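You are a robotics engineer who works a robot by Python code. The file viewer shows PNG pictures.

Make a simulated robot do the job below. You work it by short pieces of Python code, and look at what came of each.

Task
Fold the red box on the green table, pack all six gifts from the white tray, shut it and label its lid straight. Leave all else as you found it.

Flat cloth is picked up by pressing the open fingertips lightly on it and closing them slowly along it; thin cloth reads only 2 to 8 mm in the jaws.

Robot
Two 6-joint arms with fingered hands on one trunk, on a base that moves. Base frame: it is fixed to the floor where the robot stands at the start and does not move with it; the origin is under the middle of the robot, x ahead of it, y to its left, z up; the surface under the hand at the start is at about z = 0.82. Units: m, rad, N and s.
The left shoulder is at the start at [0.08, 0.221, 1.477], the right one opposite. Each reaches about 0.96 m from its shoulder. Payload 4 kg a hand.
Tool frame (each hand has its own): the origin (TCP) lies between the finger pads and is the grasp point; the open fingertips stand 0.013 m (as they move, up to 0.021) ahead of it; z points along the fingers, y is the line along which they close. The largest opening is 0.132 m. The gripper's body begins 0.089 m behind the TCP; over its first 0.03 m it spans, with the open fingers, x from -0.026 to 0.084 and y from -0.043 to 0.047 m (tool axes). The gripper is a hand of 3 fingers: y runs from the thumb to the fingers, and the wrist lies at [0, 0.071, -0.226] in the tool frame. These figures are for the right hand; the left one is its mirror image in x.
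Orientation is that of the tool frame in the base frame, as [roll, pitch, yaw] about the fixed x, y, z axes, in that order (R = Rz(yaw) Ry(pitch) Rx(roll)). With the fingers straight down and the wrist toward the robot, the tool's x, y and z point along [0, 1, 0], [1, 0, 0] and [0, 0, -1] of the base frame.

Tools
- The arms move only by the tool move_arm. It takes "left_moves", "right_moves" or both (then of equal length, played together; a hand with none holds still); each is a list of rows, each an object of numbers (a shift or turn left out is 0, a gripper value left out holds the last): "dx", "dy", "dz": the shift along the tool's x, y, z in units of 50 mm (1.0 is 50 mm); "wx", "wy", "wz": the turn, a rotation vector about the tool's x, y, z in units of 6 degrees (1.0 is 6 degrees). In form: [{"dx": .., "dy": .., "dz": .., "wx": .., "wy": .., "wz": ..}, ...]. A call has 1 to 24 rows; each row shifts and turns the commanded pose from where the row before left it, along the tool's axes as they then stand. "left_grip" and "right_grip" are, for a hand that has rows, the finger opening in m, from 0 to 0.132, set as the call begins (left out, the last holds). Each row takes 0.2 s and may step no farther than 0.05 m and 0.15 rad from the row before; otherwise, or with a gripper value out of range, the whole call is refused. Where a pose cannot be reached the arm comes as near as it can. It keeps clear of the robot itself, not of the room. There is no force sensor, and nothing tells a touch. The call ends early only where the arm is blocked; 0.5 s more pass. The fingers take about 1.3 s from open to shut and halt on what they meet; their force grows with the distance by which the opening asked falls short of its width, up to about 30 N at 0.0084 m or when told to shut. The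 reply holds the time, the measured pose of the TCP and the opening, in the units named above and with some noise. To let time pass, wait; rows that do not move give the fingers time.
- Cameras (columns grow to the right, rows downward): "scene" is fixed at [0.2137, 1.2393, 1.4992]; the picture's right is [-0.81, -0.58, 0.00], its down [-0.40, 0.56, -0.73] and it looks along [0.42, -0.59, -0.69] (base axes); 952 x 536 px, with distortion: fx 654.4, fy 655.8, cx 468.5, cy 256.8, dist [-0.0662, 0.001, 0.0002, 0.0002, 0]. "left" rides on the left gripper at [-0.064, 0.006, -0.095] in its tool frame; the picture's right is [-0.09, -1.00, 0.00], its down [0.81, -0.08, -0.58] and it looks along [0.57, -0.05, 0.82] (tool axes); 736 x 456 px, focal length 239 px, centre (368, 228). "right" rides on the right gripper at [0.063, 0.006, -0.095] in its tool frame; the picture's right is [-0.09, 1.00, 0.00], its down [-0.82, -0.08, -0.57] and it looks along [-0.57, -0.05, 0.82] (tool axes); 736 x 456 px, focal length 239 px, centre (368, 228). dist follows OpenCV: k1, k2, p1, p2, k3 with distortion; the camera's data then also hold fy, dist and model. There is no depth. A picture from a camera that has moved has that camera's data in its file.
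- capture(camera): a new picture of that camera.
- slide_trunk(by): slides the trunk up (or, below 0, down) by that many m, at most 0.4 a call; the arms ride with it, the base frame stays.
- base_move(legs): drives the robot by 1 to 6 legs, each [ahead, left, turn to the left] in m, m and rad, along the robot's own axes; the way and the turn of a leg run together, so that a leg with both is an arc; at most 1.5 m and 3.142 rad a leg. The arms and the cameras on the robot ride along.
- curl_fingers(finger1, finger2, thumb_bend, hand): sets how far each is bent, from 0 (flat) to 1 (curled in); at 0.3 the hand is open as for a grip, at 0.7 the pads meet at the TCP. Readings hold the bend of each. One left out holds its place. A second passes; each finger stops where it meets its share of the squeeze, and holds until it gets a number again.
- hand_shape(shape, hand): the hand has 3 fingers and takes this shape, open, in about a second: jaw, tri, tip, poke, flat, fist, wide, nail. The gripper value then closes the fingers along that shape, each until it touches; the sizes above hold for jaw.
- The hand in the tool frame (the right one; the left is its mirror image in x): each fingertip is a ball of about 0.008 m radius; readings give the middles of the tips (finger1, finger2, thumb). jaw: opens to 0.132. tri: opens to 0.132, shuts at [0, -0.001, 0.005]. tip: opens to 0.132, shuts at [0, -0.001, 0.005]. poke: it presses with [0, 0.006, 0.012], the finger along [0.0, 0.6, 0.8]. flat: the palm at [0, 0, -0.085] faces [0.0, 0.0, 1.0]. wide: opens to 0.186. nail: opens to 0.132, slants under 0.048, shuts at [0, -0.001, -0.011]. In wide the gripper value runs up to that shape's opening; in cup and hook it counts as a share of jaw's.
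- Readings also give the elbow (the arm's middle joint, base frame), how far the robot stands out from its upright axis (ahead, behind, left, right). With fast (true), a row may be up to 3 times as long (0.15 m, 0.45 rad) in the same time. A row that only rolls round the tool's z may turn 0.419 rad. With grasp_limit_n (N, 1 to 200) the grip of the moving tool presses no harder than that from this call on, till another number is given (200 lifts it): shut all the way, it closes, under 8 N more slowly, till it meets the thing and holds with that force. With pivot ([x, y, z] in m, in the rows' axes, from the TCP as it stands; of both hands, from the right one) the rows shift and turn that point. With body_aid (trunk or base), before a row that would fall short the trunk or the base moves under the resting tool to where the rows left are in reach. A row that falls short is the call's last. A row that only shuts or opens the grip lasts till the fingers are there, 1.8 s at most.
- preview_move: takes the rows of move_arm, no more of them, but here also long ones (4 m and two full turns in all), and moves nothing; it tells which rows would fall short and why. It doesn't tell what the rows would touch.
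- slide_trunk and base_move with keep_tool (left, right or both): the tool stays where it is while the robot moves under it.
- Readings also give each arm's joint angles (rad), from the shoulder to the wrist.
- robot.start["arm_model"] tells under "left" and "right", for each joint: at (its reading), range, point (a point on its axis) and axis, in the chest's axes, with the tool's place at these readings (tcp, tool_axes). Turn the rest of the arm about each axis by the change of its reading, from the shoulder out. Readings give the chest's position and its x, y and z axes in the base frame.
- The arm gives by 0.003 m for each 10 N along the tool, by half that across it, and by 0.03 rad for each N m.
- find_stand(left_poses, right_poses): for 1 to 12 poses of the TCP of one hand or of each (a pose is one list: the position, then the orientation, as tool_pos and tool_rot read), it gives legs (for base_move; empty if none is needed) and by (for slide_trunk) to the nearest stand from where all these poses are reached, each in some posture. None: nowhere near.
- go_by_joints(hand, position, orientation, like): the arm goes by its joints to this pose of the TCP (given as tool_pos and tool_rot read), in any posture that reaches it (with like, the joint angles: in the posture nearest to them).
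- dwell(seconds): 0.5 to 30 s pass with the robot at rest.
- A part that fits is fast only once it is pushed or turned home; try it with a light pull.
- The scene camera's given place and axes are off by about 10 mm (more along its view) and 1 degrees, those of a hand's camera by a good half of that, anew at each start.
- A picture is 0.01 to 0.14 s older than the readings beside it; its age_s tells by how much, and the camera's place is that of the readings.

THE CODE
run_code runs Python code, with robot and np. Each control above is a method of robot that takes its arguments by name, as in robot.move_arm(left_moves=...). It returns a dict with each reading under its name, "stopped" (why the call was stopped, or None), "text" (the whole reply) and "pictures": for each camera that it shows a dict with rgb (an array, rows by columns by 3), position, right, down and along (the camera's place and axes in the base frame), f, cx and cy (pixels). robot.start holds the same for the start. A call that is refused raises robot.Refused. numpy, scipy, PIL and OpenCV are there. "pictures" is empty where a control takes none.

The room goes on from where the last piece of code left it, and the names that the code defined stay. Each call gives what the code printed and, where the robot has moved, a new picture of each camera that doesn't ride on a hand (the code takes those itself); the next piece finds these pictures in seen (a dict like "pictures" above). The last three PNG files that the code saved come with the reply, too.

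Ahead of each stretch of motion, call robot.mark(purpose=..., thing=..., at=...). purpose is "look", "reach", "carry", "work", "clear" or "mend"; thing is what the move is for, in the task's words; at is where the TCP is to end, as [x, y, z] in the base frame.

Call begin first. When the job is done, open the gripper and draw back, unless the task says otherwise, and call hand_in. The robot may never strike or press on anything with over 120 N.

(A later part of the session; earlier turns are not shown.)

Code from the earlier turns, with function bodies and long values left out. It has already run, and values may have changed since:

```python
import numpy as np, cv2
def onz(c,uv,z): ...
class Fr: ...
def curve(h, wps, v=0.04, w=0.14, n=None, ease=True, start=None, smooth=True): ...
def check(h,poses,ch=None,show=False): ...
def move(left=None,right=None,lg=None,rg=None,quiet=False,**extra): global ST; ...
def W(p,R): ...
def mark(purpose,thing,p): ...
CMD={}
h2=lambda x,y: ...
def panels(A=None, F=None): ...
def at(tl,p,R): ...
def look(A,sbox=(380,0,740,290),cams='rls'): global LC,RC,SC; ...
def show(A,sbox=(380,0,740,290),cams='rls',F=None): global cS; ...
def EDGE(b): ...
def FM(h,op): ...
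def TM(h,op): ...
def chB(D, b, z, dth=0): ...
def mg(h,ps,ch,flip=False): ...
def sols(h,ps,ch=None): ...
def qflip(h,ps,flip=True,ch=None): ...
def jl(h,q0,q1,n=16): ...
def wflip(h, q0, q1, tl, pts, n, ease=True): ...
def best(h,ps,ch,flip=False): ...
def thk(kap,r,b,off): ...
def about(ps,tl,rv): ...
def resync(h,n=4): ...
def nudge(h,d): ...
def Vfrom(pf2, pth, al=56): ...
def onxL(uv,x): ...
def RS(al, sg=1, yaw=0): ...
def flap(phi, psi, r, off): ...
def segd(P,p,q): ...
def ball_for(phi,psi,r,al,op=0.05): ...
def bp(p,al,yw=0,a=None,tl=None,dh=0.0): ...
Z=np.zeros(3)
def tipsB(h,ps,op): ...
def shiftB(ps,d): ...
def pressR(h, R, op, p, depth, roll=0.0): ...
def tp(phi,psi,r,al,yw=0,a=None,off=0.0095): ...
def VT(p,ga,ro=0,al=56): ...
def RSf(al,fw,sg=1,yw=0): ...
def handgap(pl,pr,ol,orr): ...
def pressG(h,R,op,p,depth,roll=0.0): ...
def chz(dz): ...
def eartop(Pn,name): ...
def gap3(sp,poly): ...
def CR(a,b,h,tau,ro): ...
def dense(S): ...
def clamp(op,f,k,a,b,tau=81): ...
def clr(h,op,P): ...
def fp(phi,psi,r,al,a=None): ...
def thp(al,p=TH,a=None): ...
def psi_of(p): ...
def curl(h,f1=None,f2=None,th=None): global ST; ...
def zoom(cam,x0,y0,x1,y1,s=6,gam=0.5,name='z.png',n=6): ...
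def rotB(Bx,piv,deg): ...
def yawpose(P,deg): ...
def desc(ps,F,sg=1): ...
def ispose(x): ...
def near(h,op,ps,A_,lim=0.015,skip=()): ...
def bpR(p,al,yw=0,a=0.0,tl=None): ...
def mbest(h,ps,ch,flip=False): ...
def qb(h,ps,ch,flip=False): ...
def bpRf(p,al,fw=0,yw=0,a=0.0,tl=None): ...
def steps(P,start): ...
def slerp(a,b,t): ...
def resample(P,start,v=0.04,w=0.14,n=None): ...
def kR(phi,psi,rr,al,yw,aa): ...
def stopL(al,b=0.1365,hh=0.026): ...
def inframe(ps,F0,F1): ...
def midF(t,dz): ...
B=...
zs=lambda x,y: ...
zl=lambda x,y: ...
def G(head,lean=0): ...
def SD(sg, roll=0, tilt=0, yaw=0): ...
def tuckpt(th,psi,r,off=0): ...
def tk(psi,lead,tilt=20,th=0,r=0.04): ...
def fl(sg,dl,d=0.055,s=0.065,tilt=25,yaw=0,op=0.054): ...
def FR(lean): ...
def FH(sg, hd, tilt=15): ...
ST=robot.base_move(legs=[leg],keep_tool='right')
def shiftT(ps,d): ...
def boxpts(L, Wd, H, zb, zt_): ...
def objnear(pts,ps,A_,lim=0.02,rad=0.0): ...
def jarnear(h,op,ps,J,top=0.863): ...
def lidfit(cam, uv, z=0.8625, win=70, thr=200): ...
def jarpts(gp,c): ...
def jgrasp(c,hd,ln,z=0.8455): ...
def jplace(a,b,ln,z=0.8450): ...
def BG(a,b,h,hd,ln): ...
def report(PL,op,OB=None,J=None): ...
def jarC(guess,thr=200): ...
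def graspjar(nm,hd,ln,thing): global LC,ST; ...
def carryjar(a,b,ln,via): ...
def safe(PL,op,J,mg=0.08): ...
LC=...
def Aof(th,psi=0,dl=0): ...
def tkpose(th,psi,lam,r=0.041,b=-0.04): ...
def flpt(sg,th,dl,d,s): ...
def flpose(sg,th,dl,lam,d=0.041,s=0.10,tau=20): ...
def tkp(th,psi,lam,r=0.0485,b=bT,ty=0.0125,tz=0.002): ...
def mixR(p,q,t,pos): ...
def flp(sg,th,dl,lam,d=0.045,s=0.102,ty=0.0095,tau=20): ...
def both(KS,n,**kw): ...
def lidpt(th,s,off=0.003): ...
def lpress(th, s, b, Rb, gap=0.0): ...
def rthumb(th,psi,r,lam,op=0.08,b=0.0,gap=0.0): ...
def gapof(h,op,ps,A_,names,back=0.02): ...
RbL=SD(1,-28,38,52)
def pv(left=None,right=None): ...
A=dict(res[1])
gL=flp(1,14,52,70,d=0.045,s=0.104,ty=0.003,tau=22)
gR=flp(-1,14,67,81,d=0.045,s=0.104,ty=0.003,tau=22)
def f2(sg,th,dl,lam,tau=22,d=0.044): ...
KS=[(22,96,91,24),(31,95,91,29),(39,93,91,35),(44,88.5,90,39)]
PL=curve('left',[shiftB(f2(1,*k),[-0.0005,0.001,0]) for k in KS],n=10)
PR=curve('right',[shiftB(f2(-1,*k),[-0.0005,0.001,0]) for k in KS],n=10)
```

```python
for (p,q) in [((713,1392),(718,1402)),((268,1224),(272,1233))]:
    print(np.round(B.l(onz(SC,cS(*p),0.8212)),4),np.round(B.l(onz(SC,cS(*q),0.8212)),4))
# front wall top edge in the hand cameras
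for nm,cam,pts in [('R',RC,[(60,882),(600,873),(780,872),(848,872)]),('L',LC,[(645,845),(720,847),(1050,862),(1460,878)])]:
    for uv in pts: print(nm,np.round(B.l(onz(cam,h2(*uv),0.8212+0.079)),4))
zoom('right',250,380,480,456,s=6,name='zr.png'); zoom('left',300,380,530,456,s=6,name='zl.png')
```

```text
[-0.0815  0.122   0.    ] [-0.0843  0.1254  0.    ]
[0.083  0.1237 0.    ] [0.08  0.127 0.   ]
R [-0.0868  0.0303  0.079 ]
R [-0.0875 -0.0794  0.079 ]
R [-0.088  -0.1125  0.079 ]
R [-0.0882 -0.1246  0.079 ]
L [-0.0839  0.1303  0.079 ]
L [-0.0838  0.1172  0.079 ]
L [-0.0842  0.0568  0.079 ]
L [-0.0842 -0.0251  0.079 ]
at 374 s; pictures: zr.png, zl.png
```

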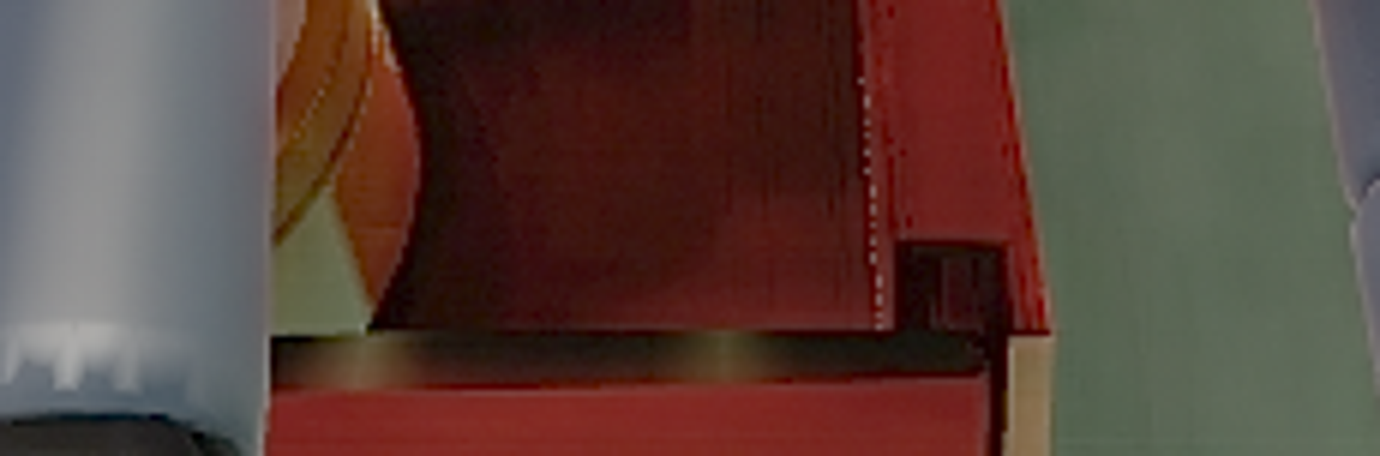

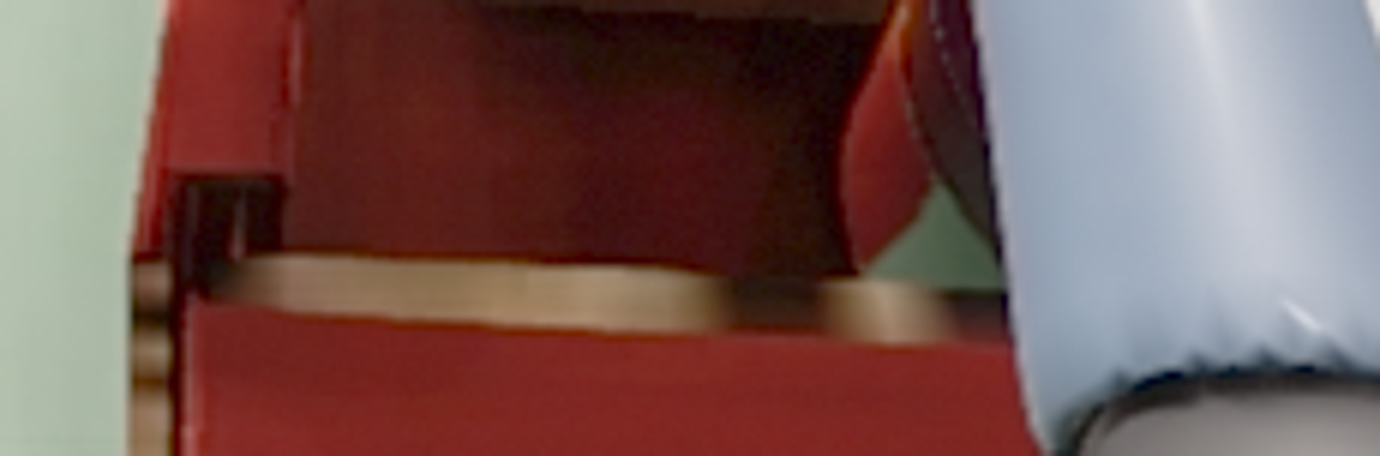

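```python
o=B.w(np.array([-0.0042,0.0025,0])); B=Fr(o[0],o[1],np.radians(7.1),0.8212) if abs(B.th)<1 else Fr(o[0],o[1],7.1,0.8212)
print(B)
A=Aof(42.3,56,89)
show(A,(480,0,860,380))
L0=CMD['left']; print(np.round(B.l(L0[0]),4))
L1=at(Z,[-0.062,0.114,0.138],SD(1,0,4,89))
PL1=[L0,L0]+curve('left',[L1],n=4)
Lrdy=lpress(42.3,0.09,0.065,RbL,gap=0.010)
L2=mixR(L1,Lrdy,0.3,[-0.054,0.154,0.148]); L3=mixR(L1,Lrdy,0.7,[0.0,0.162,0.165]); L4=mixR(L1,Lrdy,0.92,[0.040,0.125,0.178])
PL2=curve('left',[L2,L3,L4,Lrdy],n=15,start=L1)
print([near('left',0.04,p,A,0.012) for p in PL1])
for i,p in enumerate(PL2): print(np.round(B.l(p[0]),3),near('left',0.04 if i<2 else 0.0,p,A,0.014),round(handgap(p,CMD['right'],0.0,0.0),3))
print(pv(left=PL1+PL2)); check('left',PL1+PL2)
```

```text
Fr(0.4135,0.5041,7.10 deg)
[-0.0168  0.1121  0.1247]
[[], [], [], [], [], []]
[-0.061  0.121  0.139] [] 0.144
[-0.059  0.134  0.142] ['dl:th@0 8'] 0.16
[-0.057  0.144  0.144] ['dl:th@3 12'] 0.173
[-0.055  0.152  0.147] [] 0.184
[-0.052  0.157  0.15 ] [] 0.192
[-0.044  0.16   0.153] [] 0.197
[-0.033  0.162  0.156] [] 0.201
[-0.02   0.163  0.159] [] 0.205
[-0.006  0.163  0.163] [] 0.209
[0.007 0.16  0.167] [] 0.211
[0.024 0.147 0.173] ['lid:th@33 12', 'dl:th@33 12'] 0.207
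[0.038 0.13  0.178] [] 0.2
[0.044 0.106 0.177] ['lid:f2@0 13'] 0.183
[0.045 0.079 0.174] ['lid:f2@0 12'] 0.159
[0.044 0.065 0.172] ['lid:f2@0 10'] 0.147
["left hand would fall short: row 12 (row 12: the arm would meet the robot's body; short by 0.005 m and 0.052 rad; another posture of the arm reaches the last pose; with body_aid the robot looks for a place from which the rows are in reach)"]
left 21 rows; margins [0.28 0.28 0.3  0.33 0.37 0.4  0.63 0.62 0.62 0.63 0.66 0.68 0.58 0.48 0.39 0.31 0.25 0.21 0.2  0.23 0.25] max dq 0.38 end q [-0.02  0.12  1.54  1.11 -1.76  1.03]
at 374 s; pictures: scene, r.png, l.png, s.png
```

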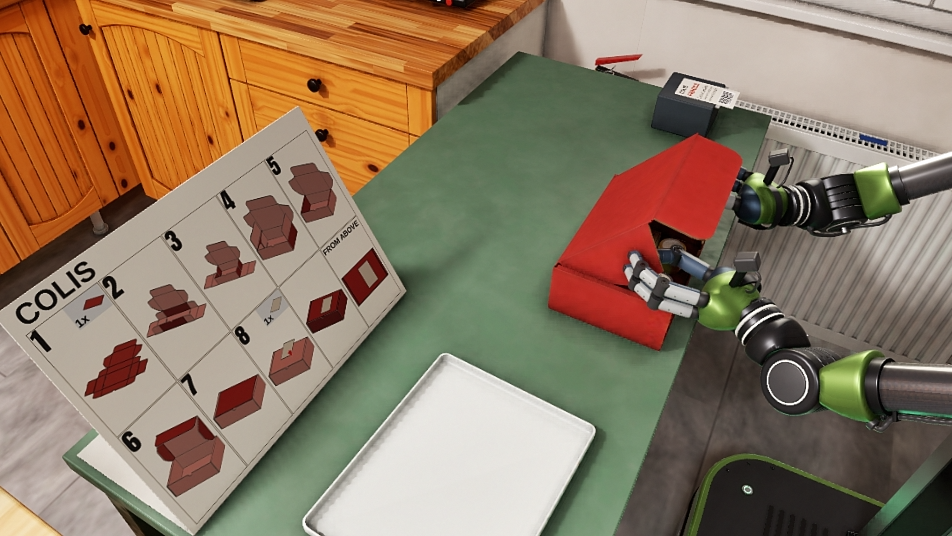

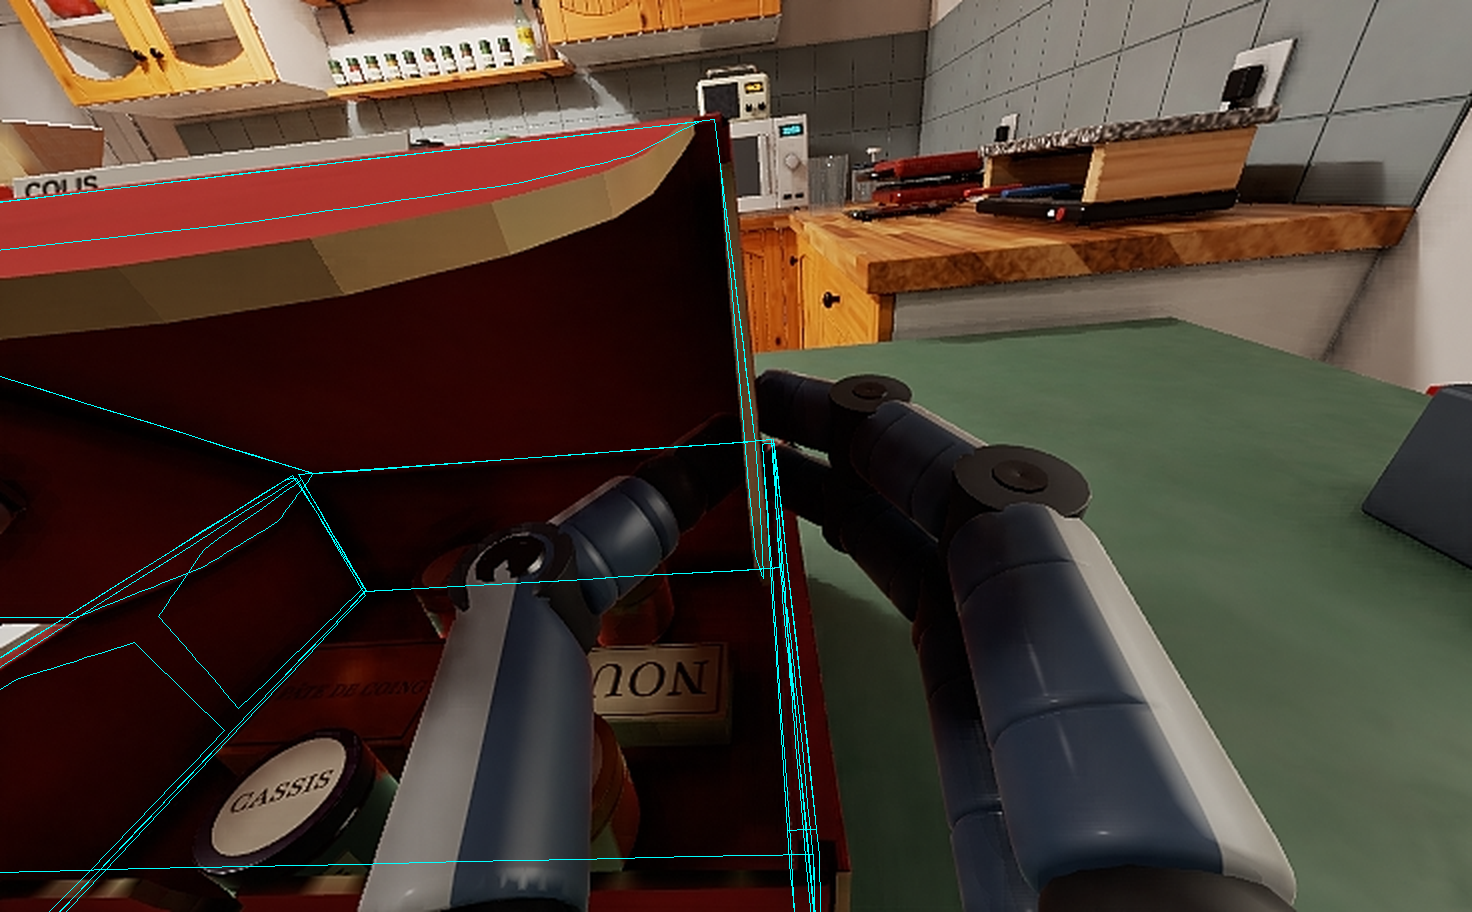

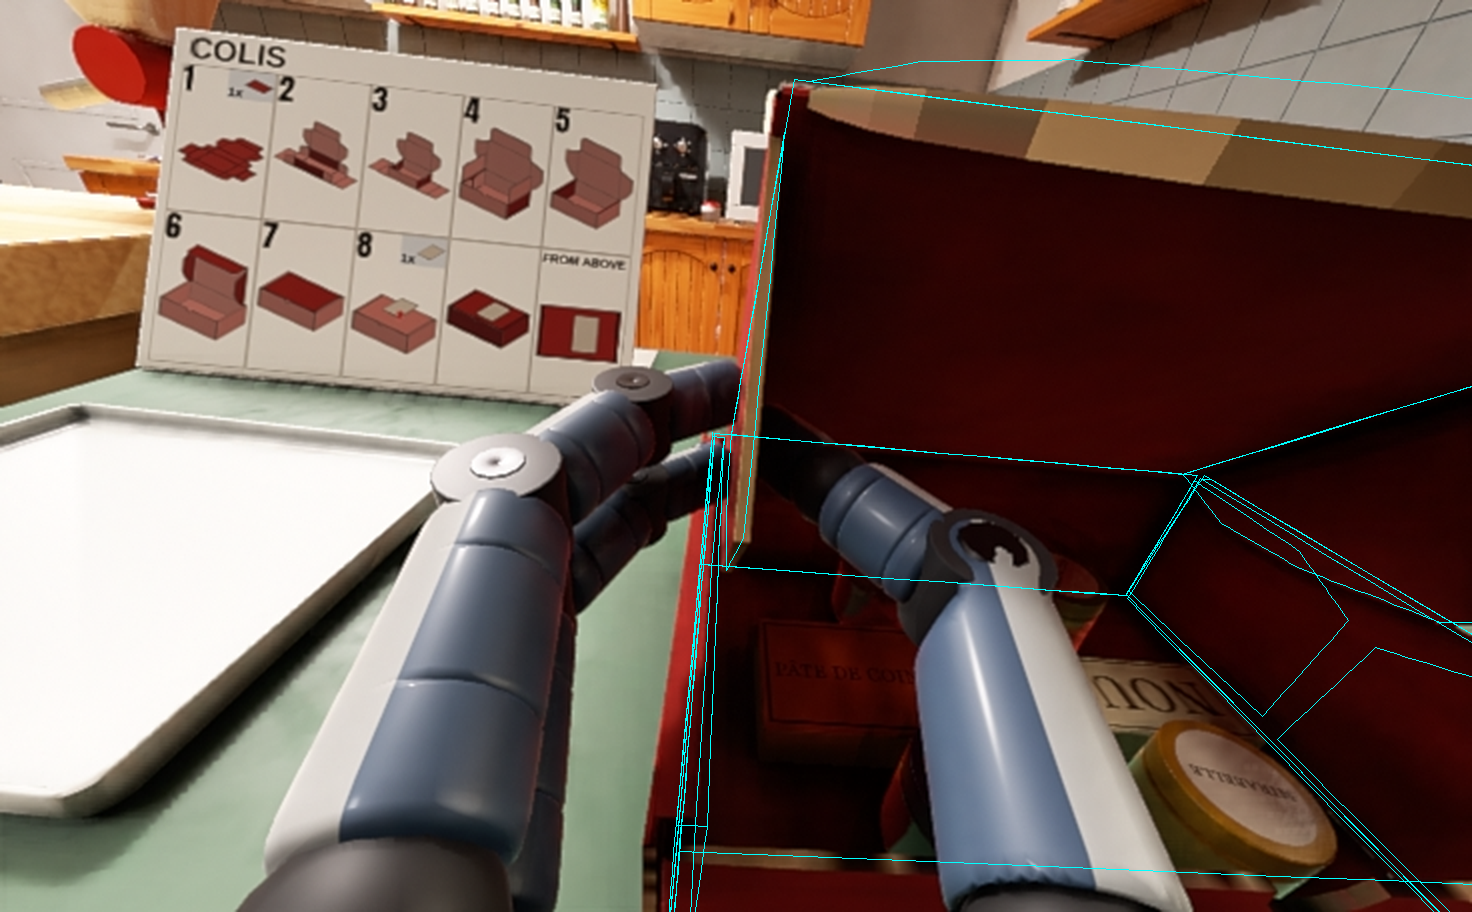

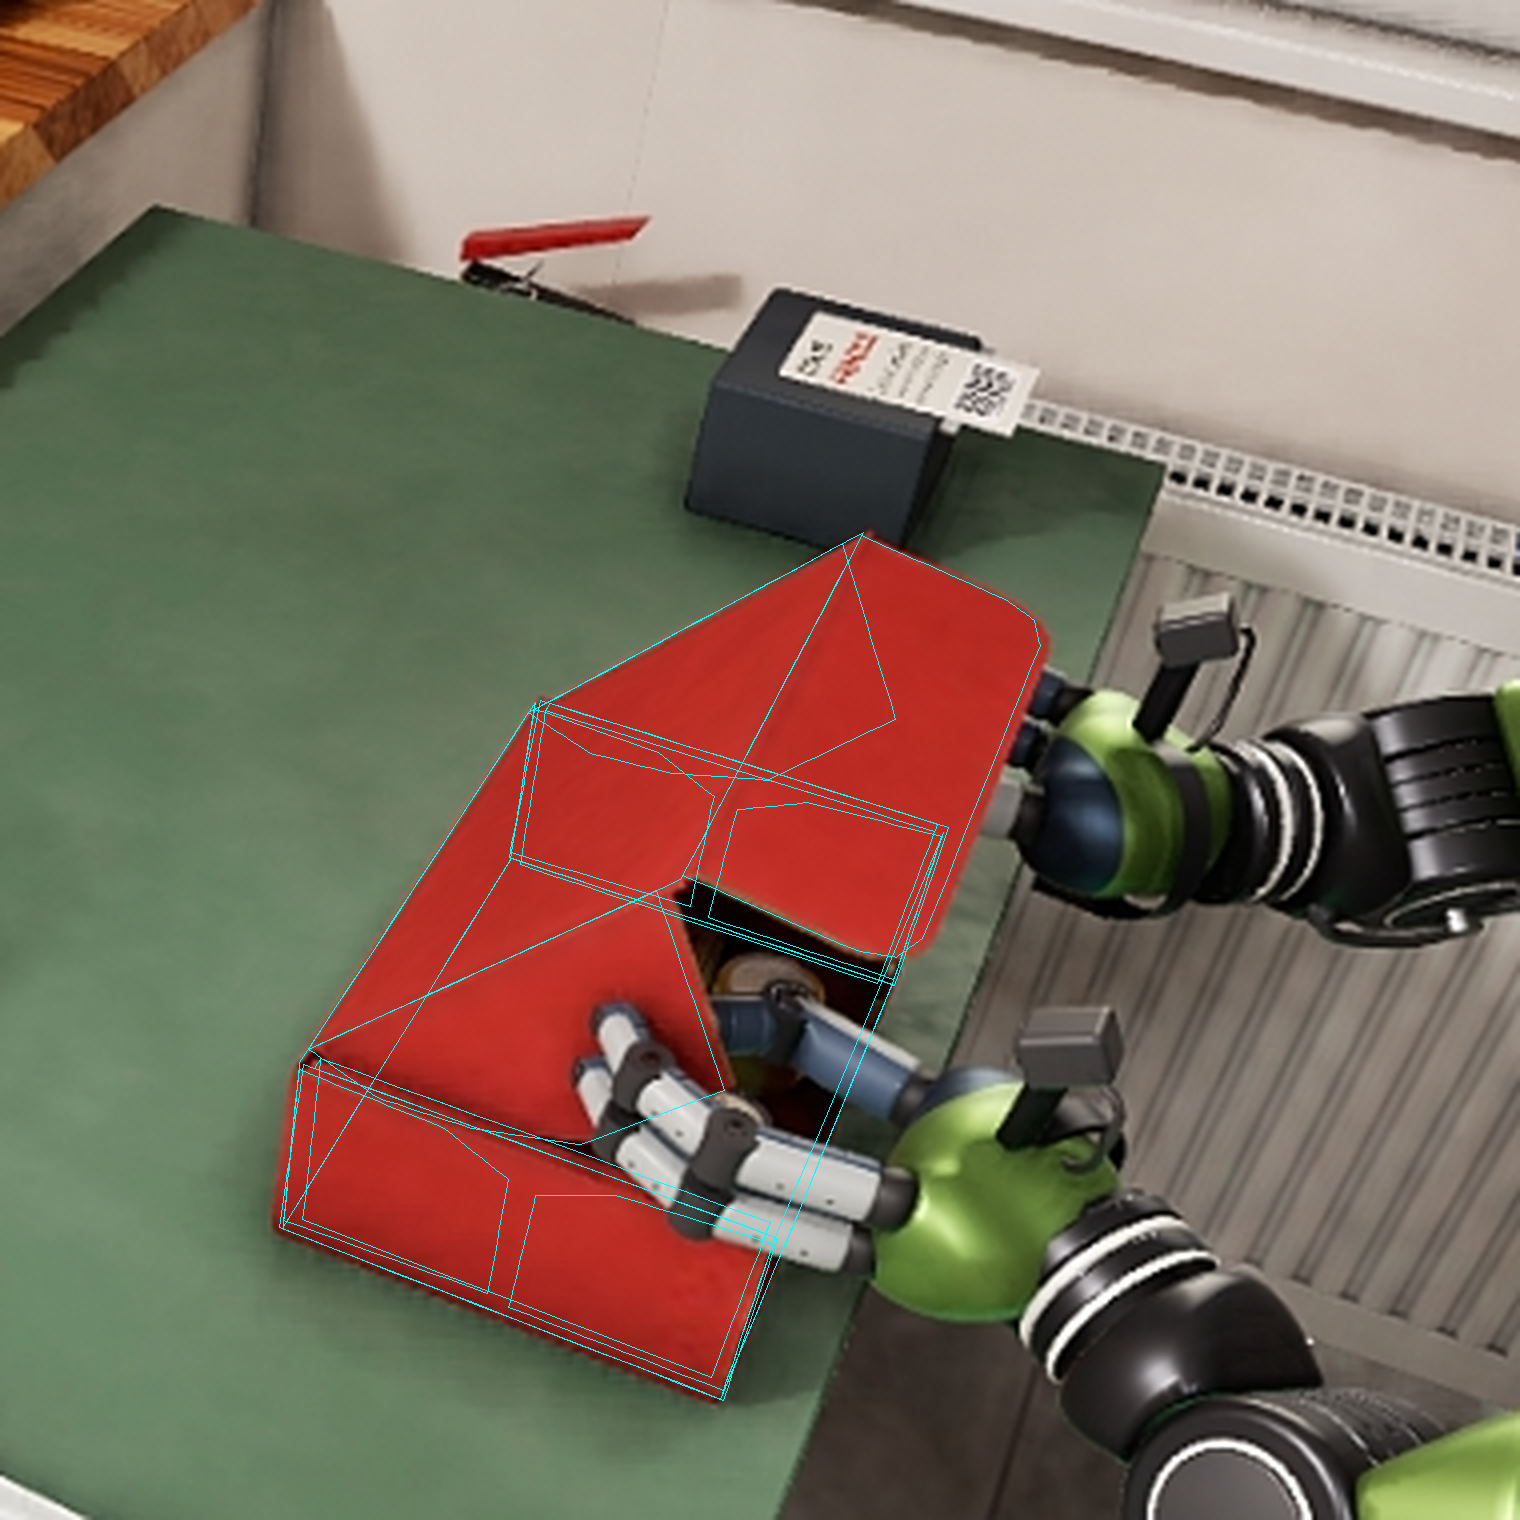

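```python
A=Aof(43,56,89)
Lrdy=lpress(43,0.09,0.065,RbL,gap=0.009)
L1=at(Z,[-0.060,0.114,0.143],SD(1,0,4,89))
PL1=[L0,L0]+curve('left',[L1],n=4)
for t2,t3,p2 in [(0.24,0.62,[-0.052,0.152,0.153]),(0.2,0.6,[-0.050,0.151,0.154]),(0.28,0.68,[-0.048,0.150,0.156])]:
    L2=mixR(L1,Lrdy,t2,p2); L3=mixR(L1,Lrdy,t3,[0.003,0.164,0.168]); L4=mixR(L1,Lrdy,0.92,[0.042,0.128,0.181])
    PL2=curve('left',[L2,L3,L4,Lrdy],n=15,start=L1)
    print([near('left',0.04 if i<2 else 0.0,p,A,0.012) for i,p in enumerate(PL2)])
    print(pv(left=PL1+PL2))
```

```text
[[], ['dl:th@0 7'], [], [], [], [], [], [], [], [], [], [], [], ['lid:f2@0 12'], ['lid:f2@0 9']]
['every row is in reach']
[[], ['dl:th@0 5'], [], [], [], [], [], [], [], [], [], [], [], ['lid:f2@0 12'], ['lid:f2@0 9']]
['every row is in reach']
[[], ['dl:th@0 9'], ['dl:th@3 11'], ['tuck:th@67 11'], [], [], [], [], [], [], [], [], [], ['lid:f2@0 12'], ['lid:f2@0 9']]
['every row is in reach']
at 374 s; pictures: scene
```

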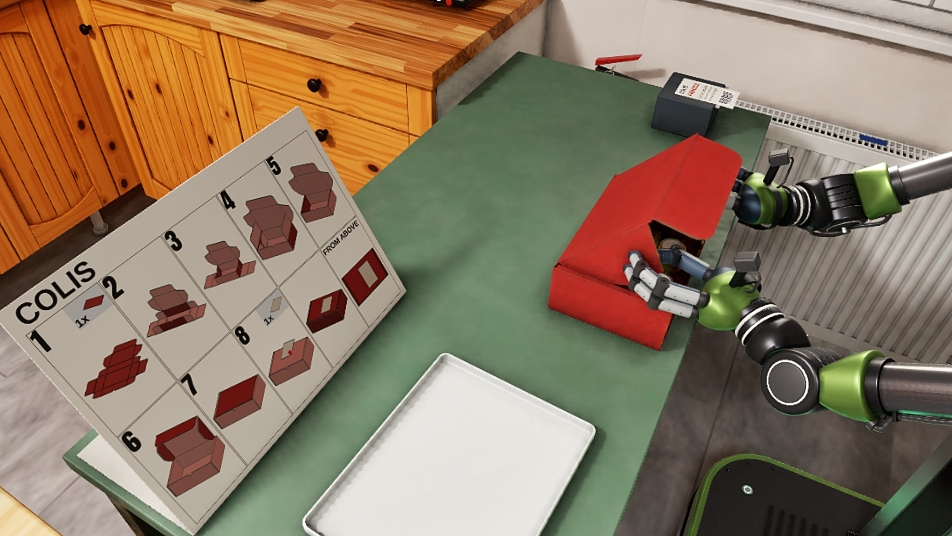

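```python
L2=mixR(L1,Lrdy,0.26,[-0.051,0.151,0.154]); L3=mixR(L1,Lrdy,0.65,[0.003,0.164,0.168]); L4=mixR(L1,Lrdy,0.92,[0.042,0.128,0.181])
PL2=curve('left',[L2,L3,L4,Lrdy],n=15,start=L1)
print(pv(left=PL1+PL2))
mark('clear','left dust flap of the red box',L1[0])
r=move(left=PL1,lg=0.034)
mark('reach','lid of the red box',Lrdy[0])
r=move(left=PL2,lg=0.0)
look(A,(480,0,860,380))
```

```text
['every row is in reach']
left tcp [-0.0602  0.1129  0.1417] err [-0.2 -1.1 -1.3] [-0.4 -0.2  0.3] open 0.0353 wide q [-0.4  -0.5   1.52  2.53 -0.59 -1.01]
   tips [[-0.0538, 0.1385, 0.1532], [-0.0556, 0.1381, 0.1299], [-0.0565, 0.0874, 0.1414]]
right tcp [-0.0185 -0.1147  0.1308] err [-2.5  0.5  6.1] [ 0.1 -0.7  0. ] open 0.0003 wide q [-0.12 -0.35  1.25  2.39 -0.91 -1.06]
   tips [[-0.0156, -0.1208, 0.1433], [-0.0114, -0.122, 0.1193], [-0.0155, -0.107, 0.1308]]
t 377.0 stopped None chest z 1.5346
left tcp [0.0405 0.0651 0.1709] err [-1.3 -0.4 -0.2] [-0.4 -0.5  0.2] open 0.0 wide q [-0.02  0.1   1.56  1.11 -1.75  1.02]
   tips [[0.0503, 0.0591, 0.1742], [0.03, 0.0661, 0.163], [0.0401, 0.0661, 0.1701]]
right tcp [-0.0185 -0.1138  0.13  ] err [-2.5  1.4  5.3] [-0.  -0.6  0.1] open 0.0002 wide q [-0.12 -0.35  1.25  2.39 -0.91 -1.06]
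   tips [[-0.0155, -0.1199, 0.1425], [-0.0126, -0.1204, 0.1188], [-0.0153, -0.1058, 0.1302]]
t 381.2 stopped None chest z 1.5344
at 381 s; pictures: scene, r.png, l.png, s.png
```

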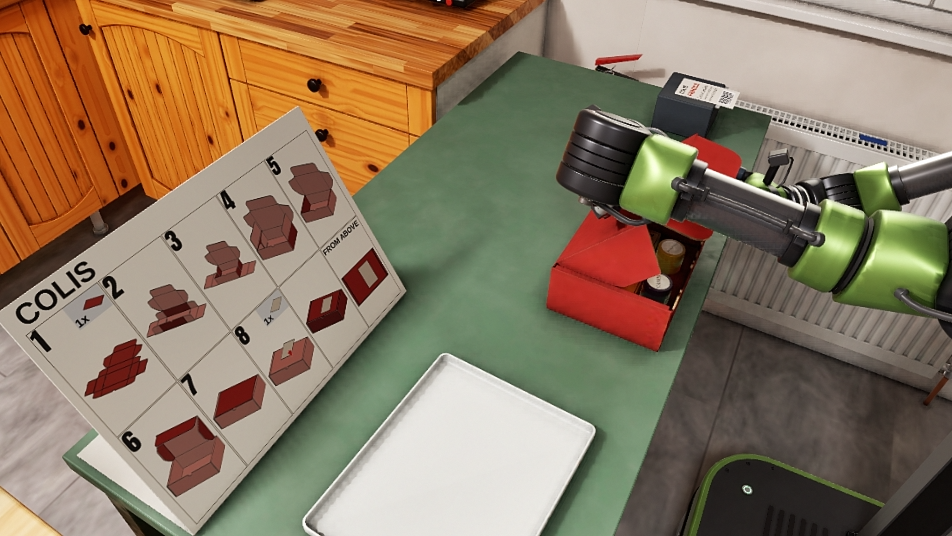

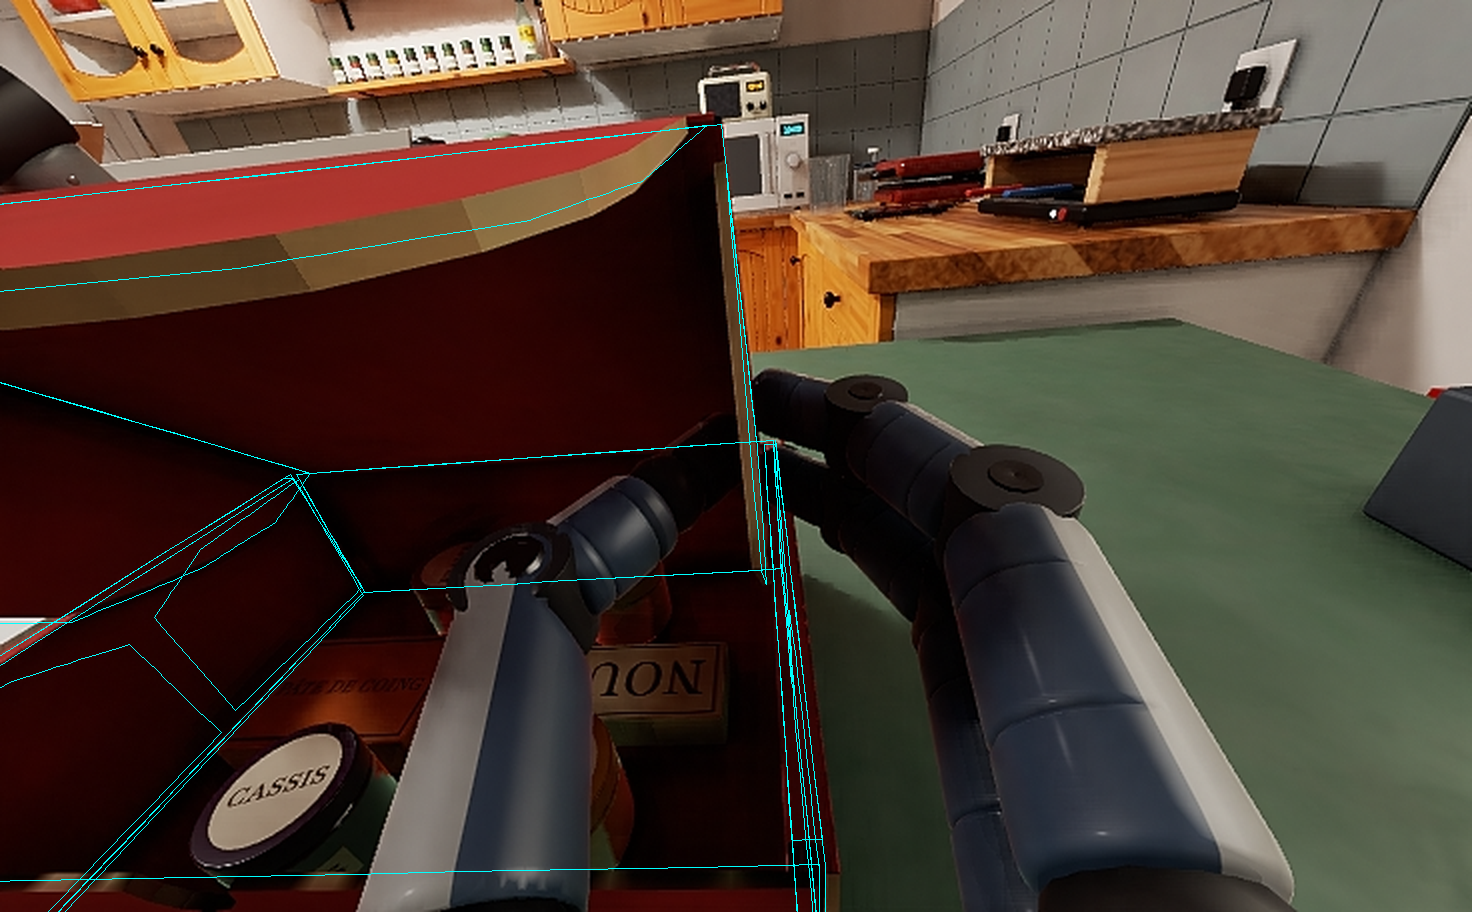

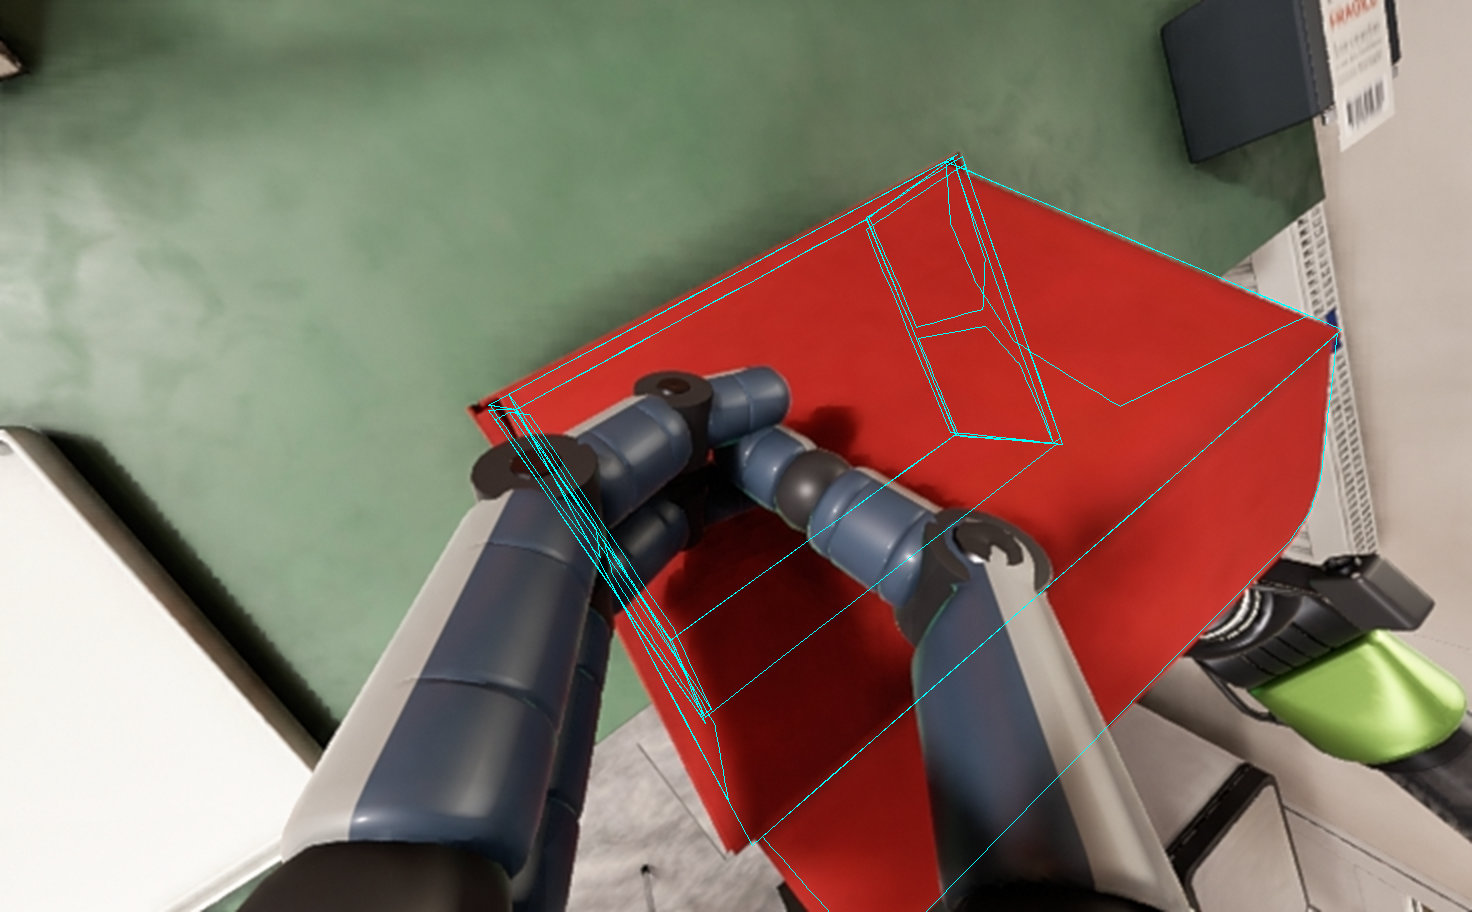

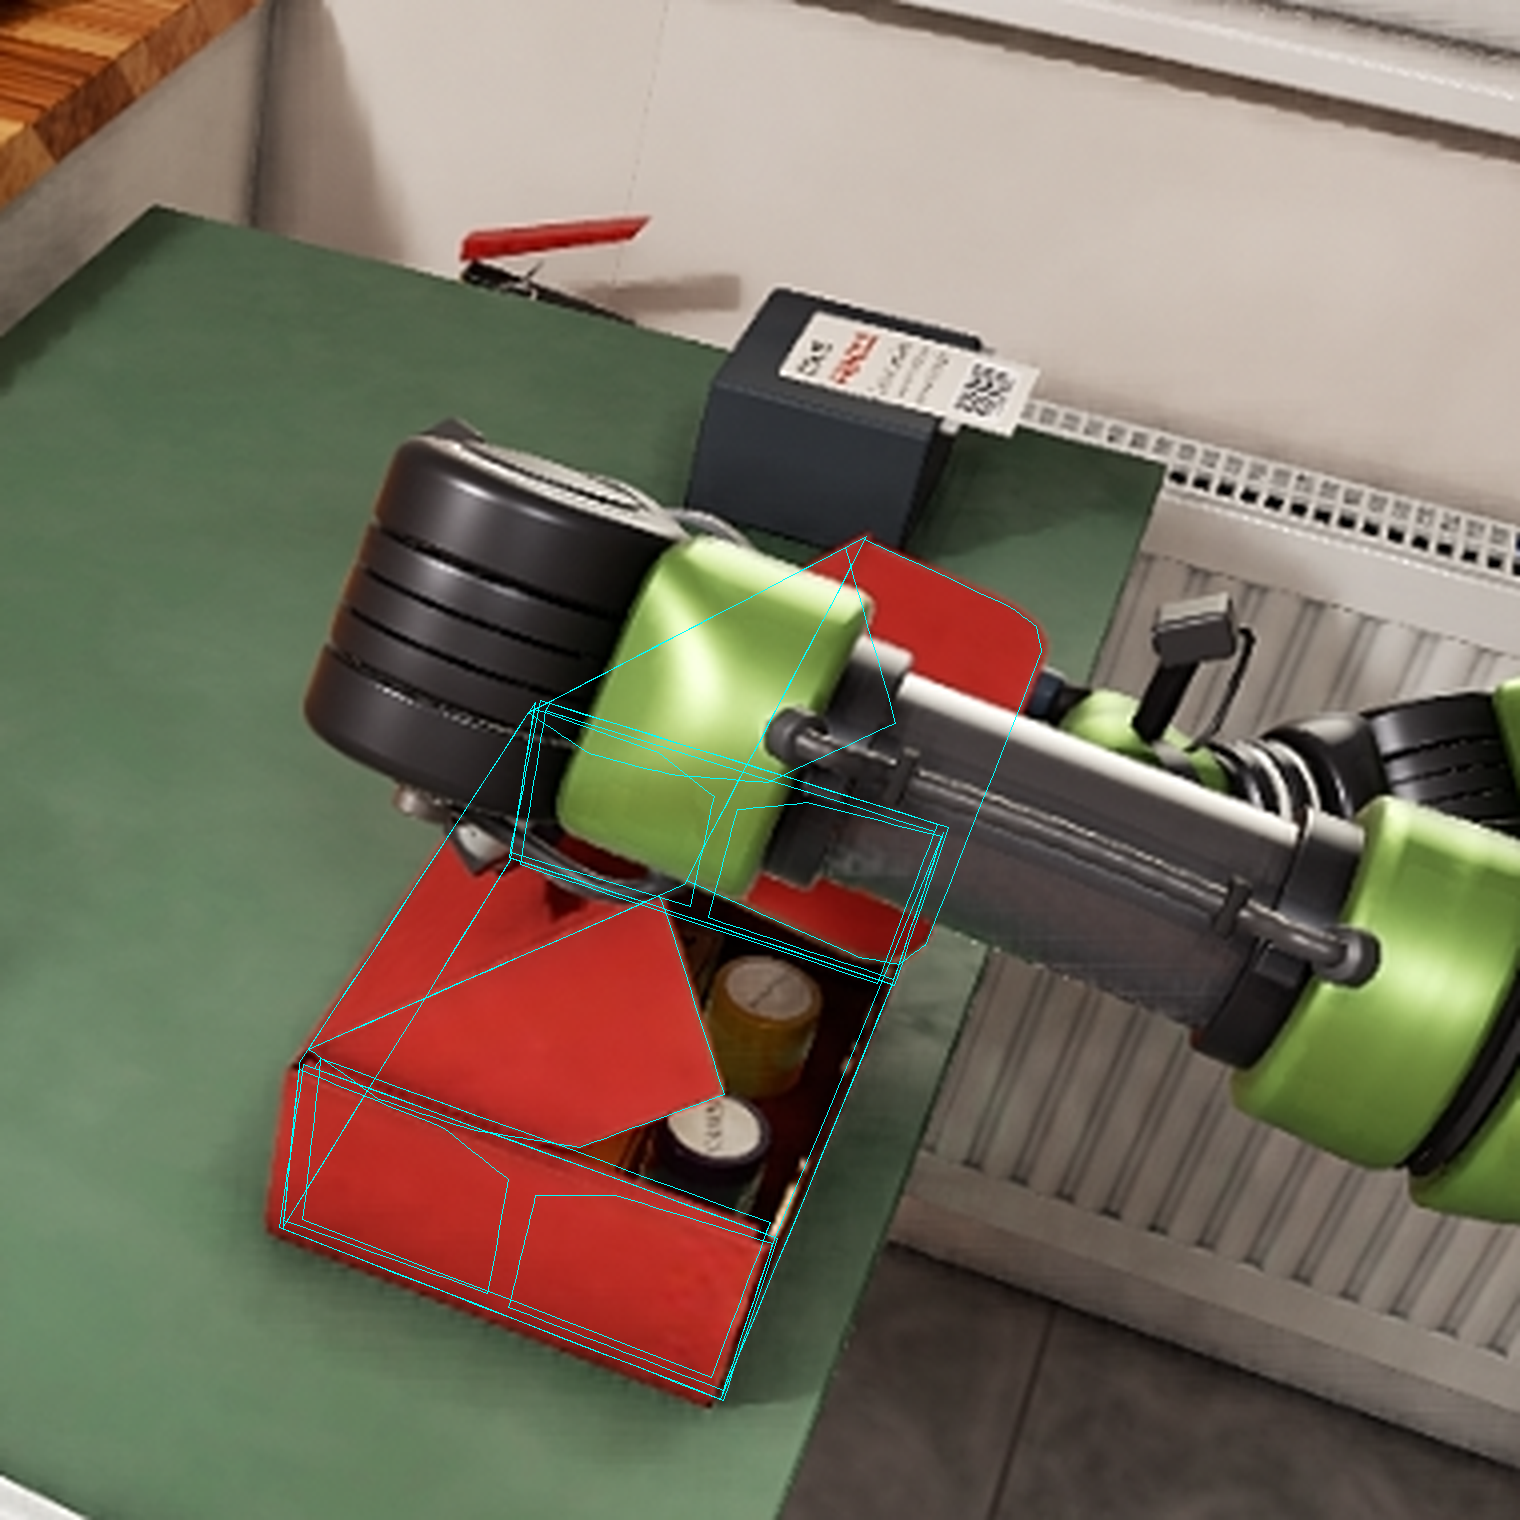

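```python
def refit2(pf,pb):
    Pf=onz(SC,cS(*pf),0.8212)[:2]; Pb=onz(SC,cS(*pb),0.8212)[:2]
    lf=np.array([-0.0815,0.122]); lb=np.array([0.083,0.1237])
    th=np.arctan2(*(Pb-Pf)[::-1])-np.arctan2(*(lb-lf)[::-1])
    R2=np.array([[np.cos(th),-np.sin(th)],[np.sin(th),np.cos(th)]])
    o=(Pf+Pb)/2-R2@(lf+lb)/2
    return o,np.degrees(th),np.linalg.norm(Pb-Pf)
print(refit2((711,1408),(266,1234)),B,B.th)
obs=[(LC,h2(959,153),('sr',0.079,0.081)),]
print({k:panels(A)[k][2].tolist() for k in ('front','back','sl','sr','tl')})
```

```text
(array([0.4141, 0.5078]), np.float64(6.488323611822365), np.float64(0.16460111266128558)) Fr(0.4135,0.5041,7.10 deg) 0.12391837689159739
{'front': [[0.0, -0.1215], [0.078, -0.1215], [0.078, 0.1215], [0.0, 0.1215]], 'back': [[0.0, -0.1215], [0.079, -0.1215], [0.079, 0.1215], [0.0, 0.1215]], 'sl': [[0.0, -0.082], [0.08, -0.082], [0.08, 0.082], [0.0, 0.082]], 'sr': [[0.0, -0.082], [0.08, -0.082], [0.08, 0.082], [0.0, 0.082]], 'tl': [[0.0, -0.078], [0.0055, -0.078], [0.0055, 0.078], [0.0, 0.078]]}
at 381 s; pictures: none, as the robot has not moved
```

```python
B=Fr(0.4138,0.5062,np.radians(6.55),0.8212)
A=Aof(43,56,89)
show(A,(480,0,860,380))
```

```text
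at 381 s; pictures: r.png, l.png, s.png
```

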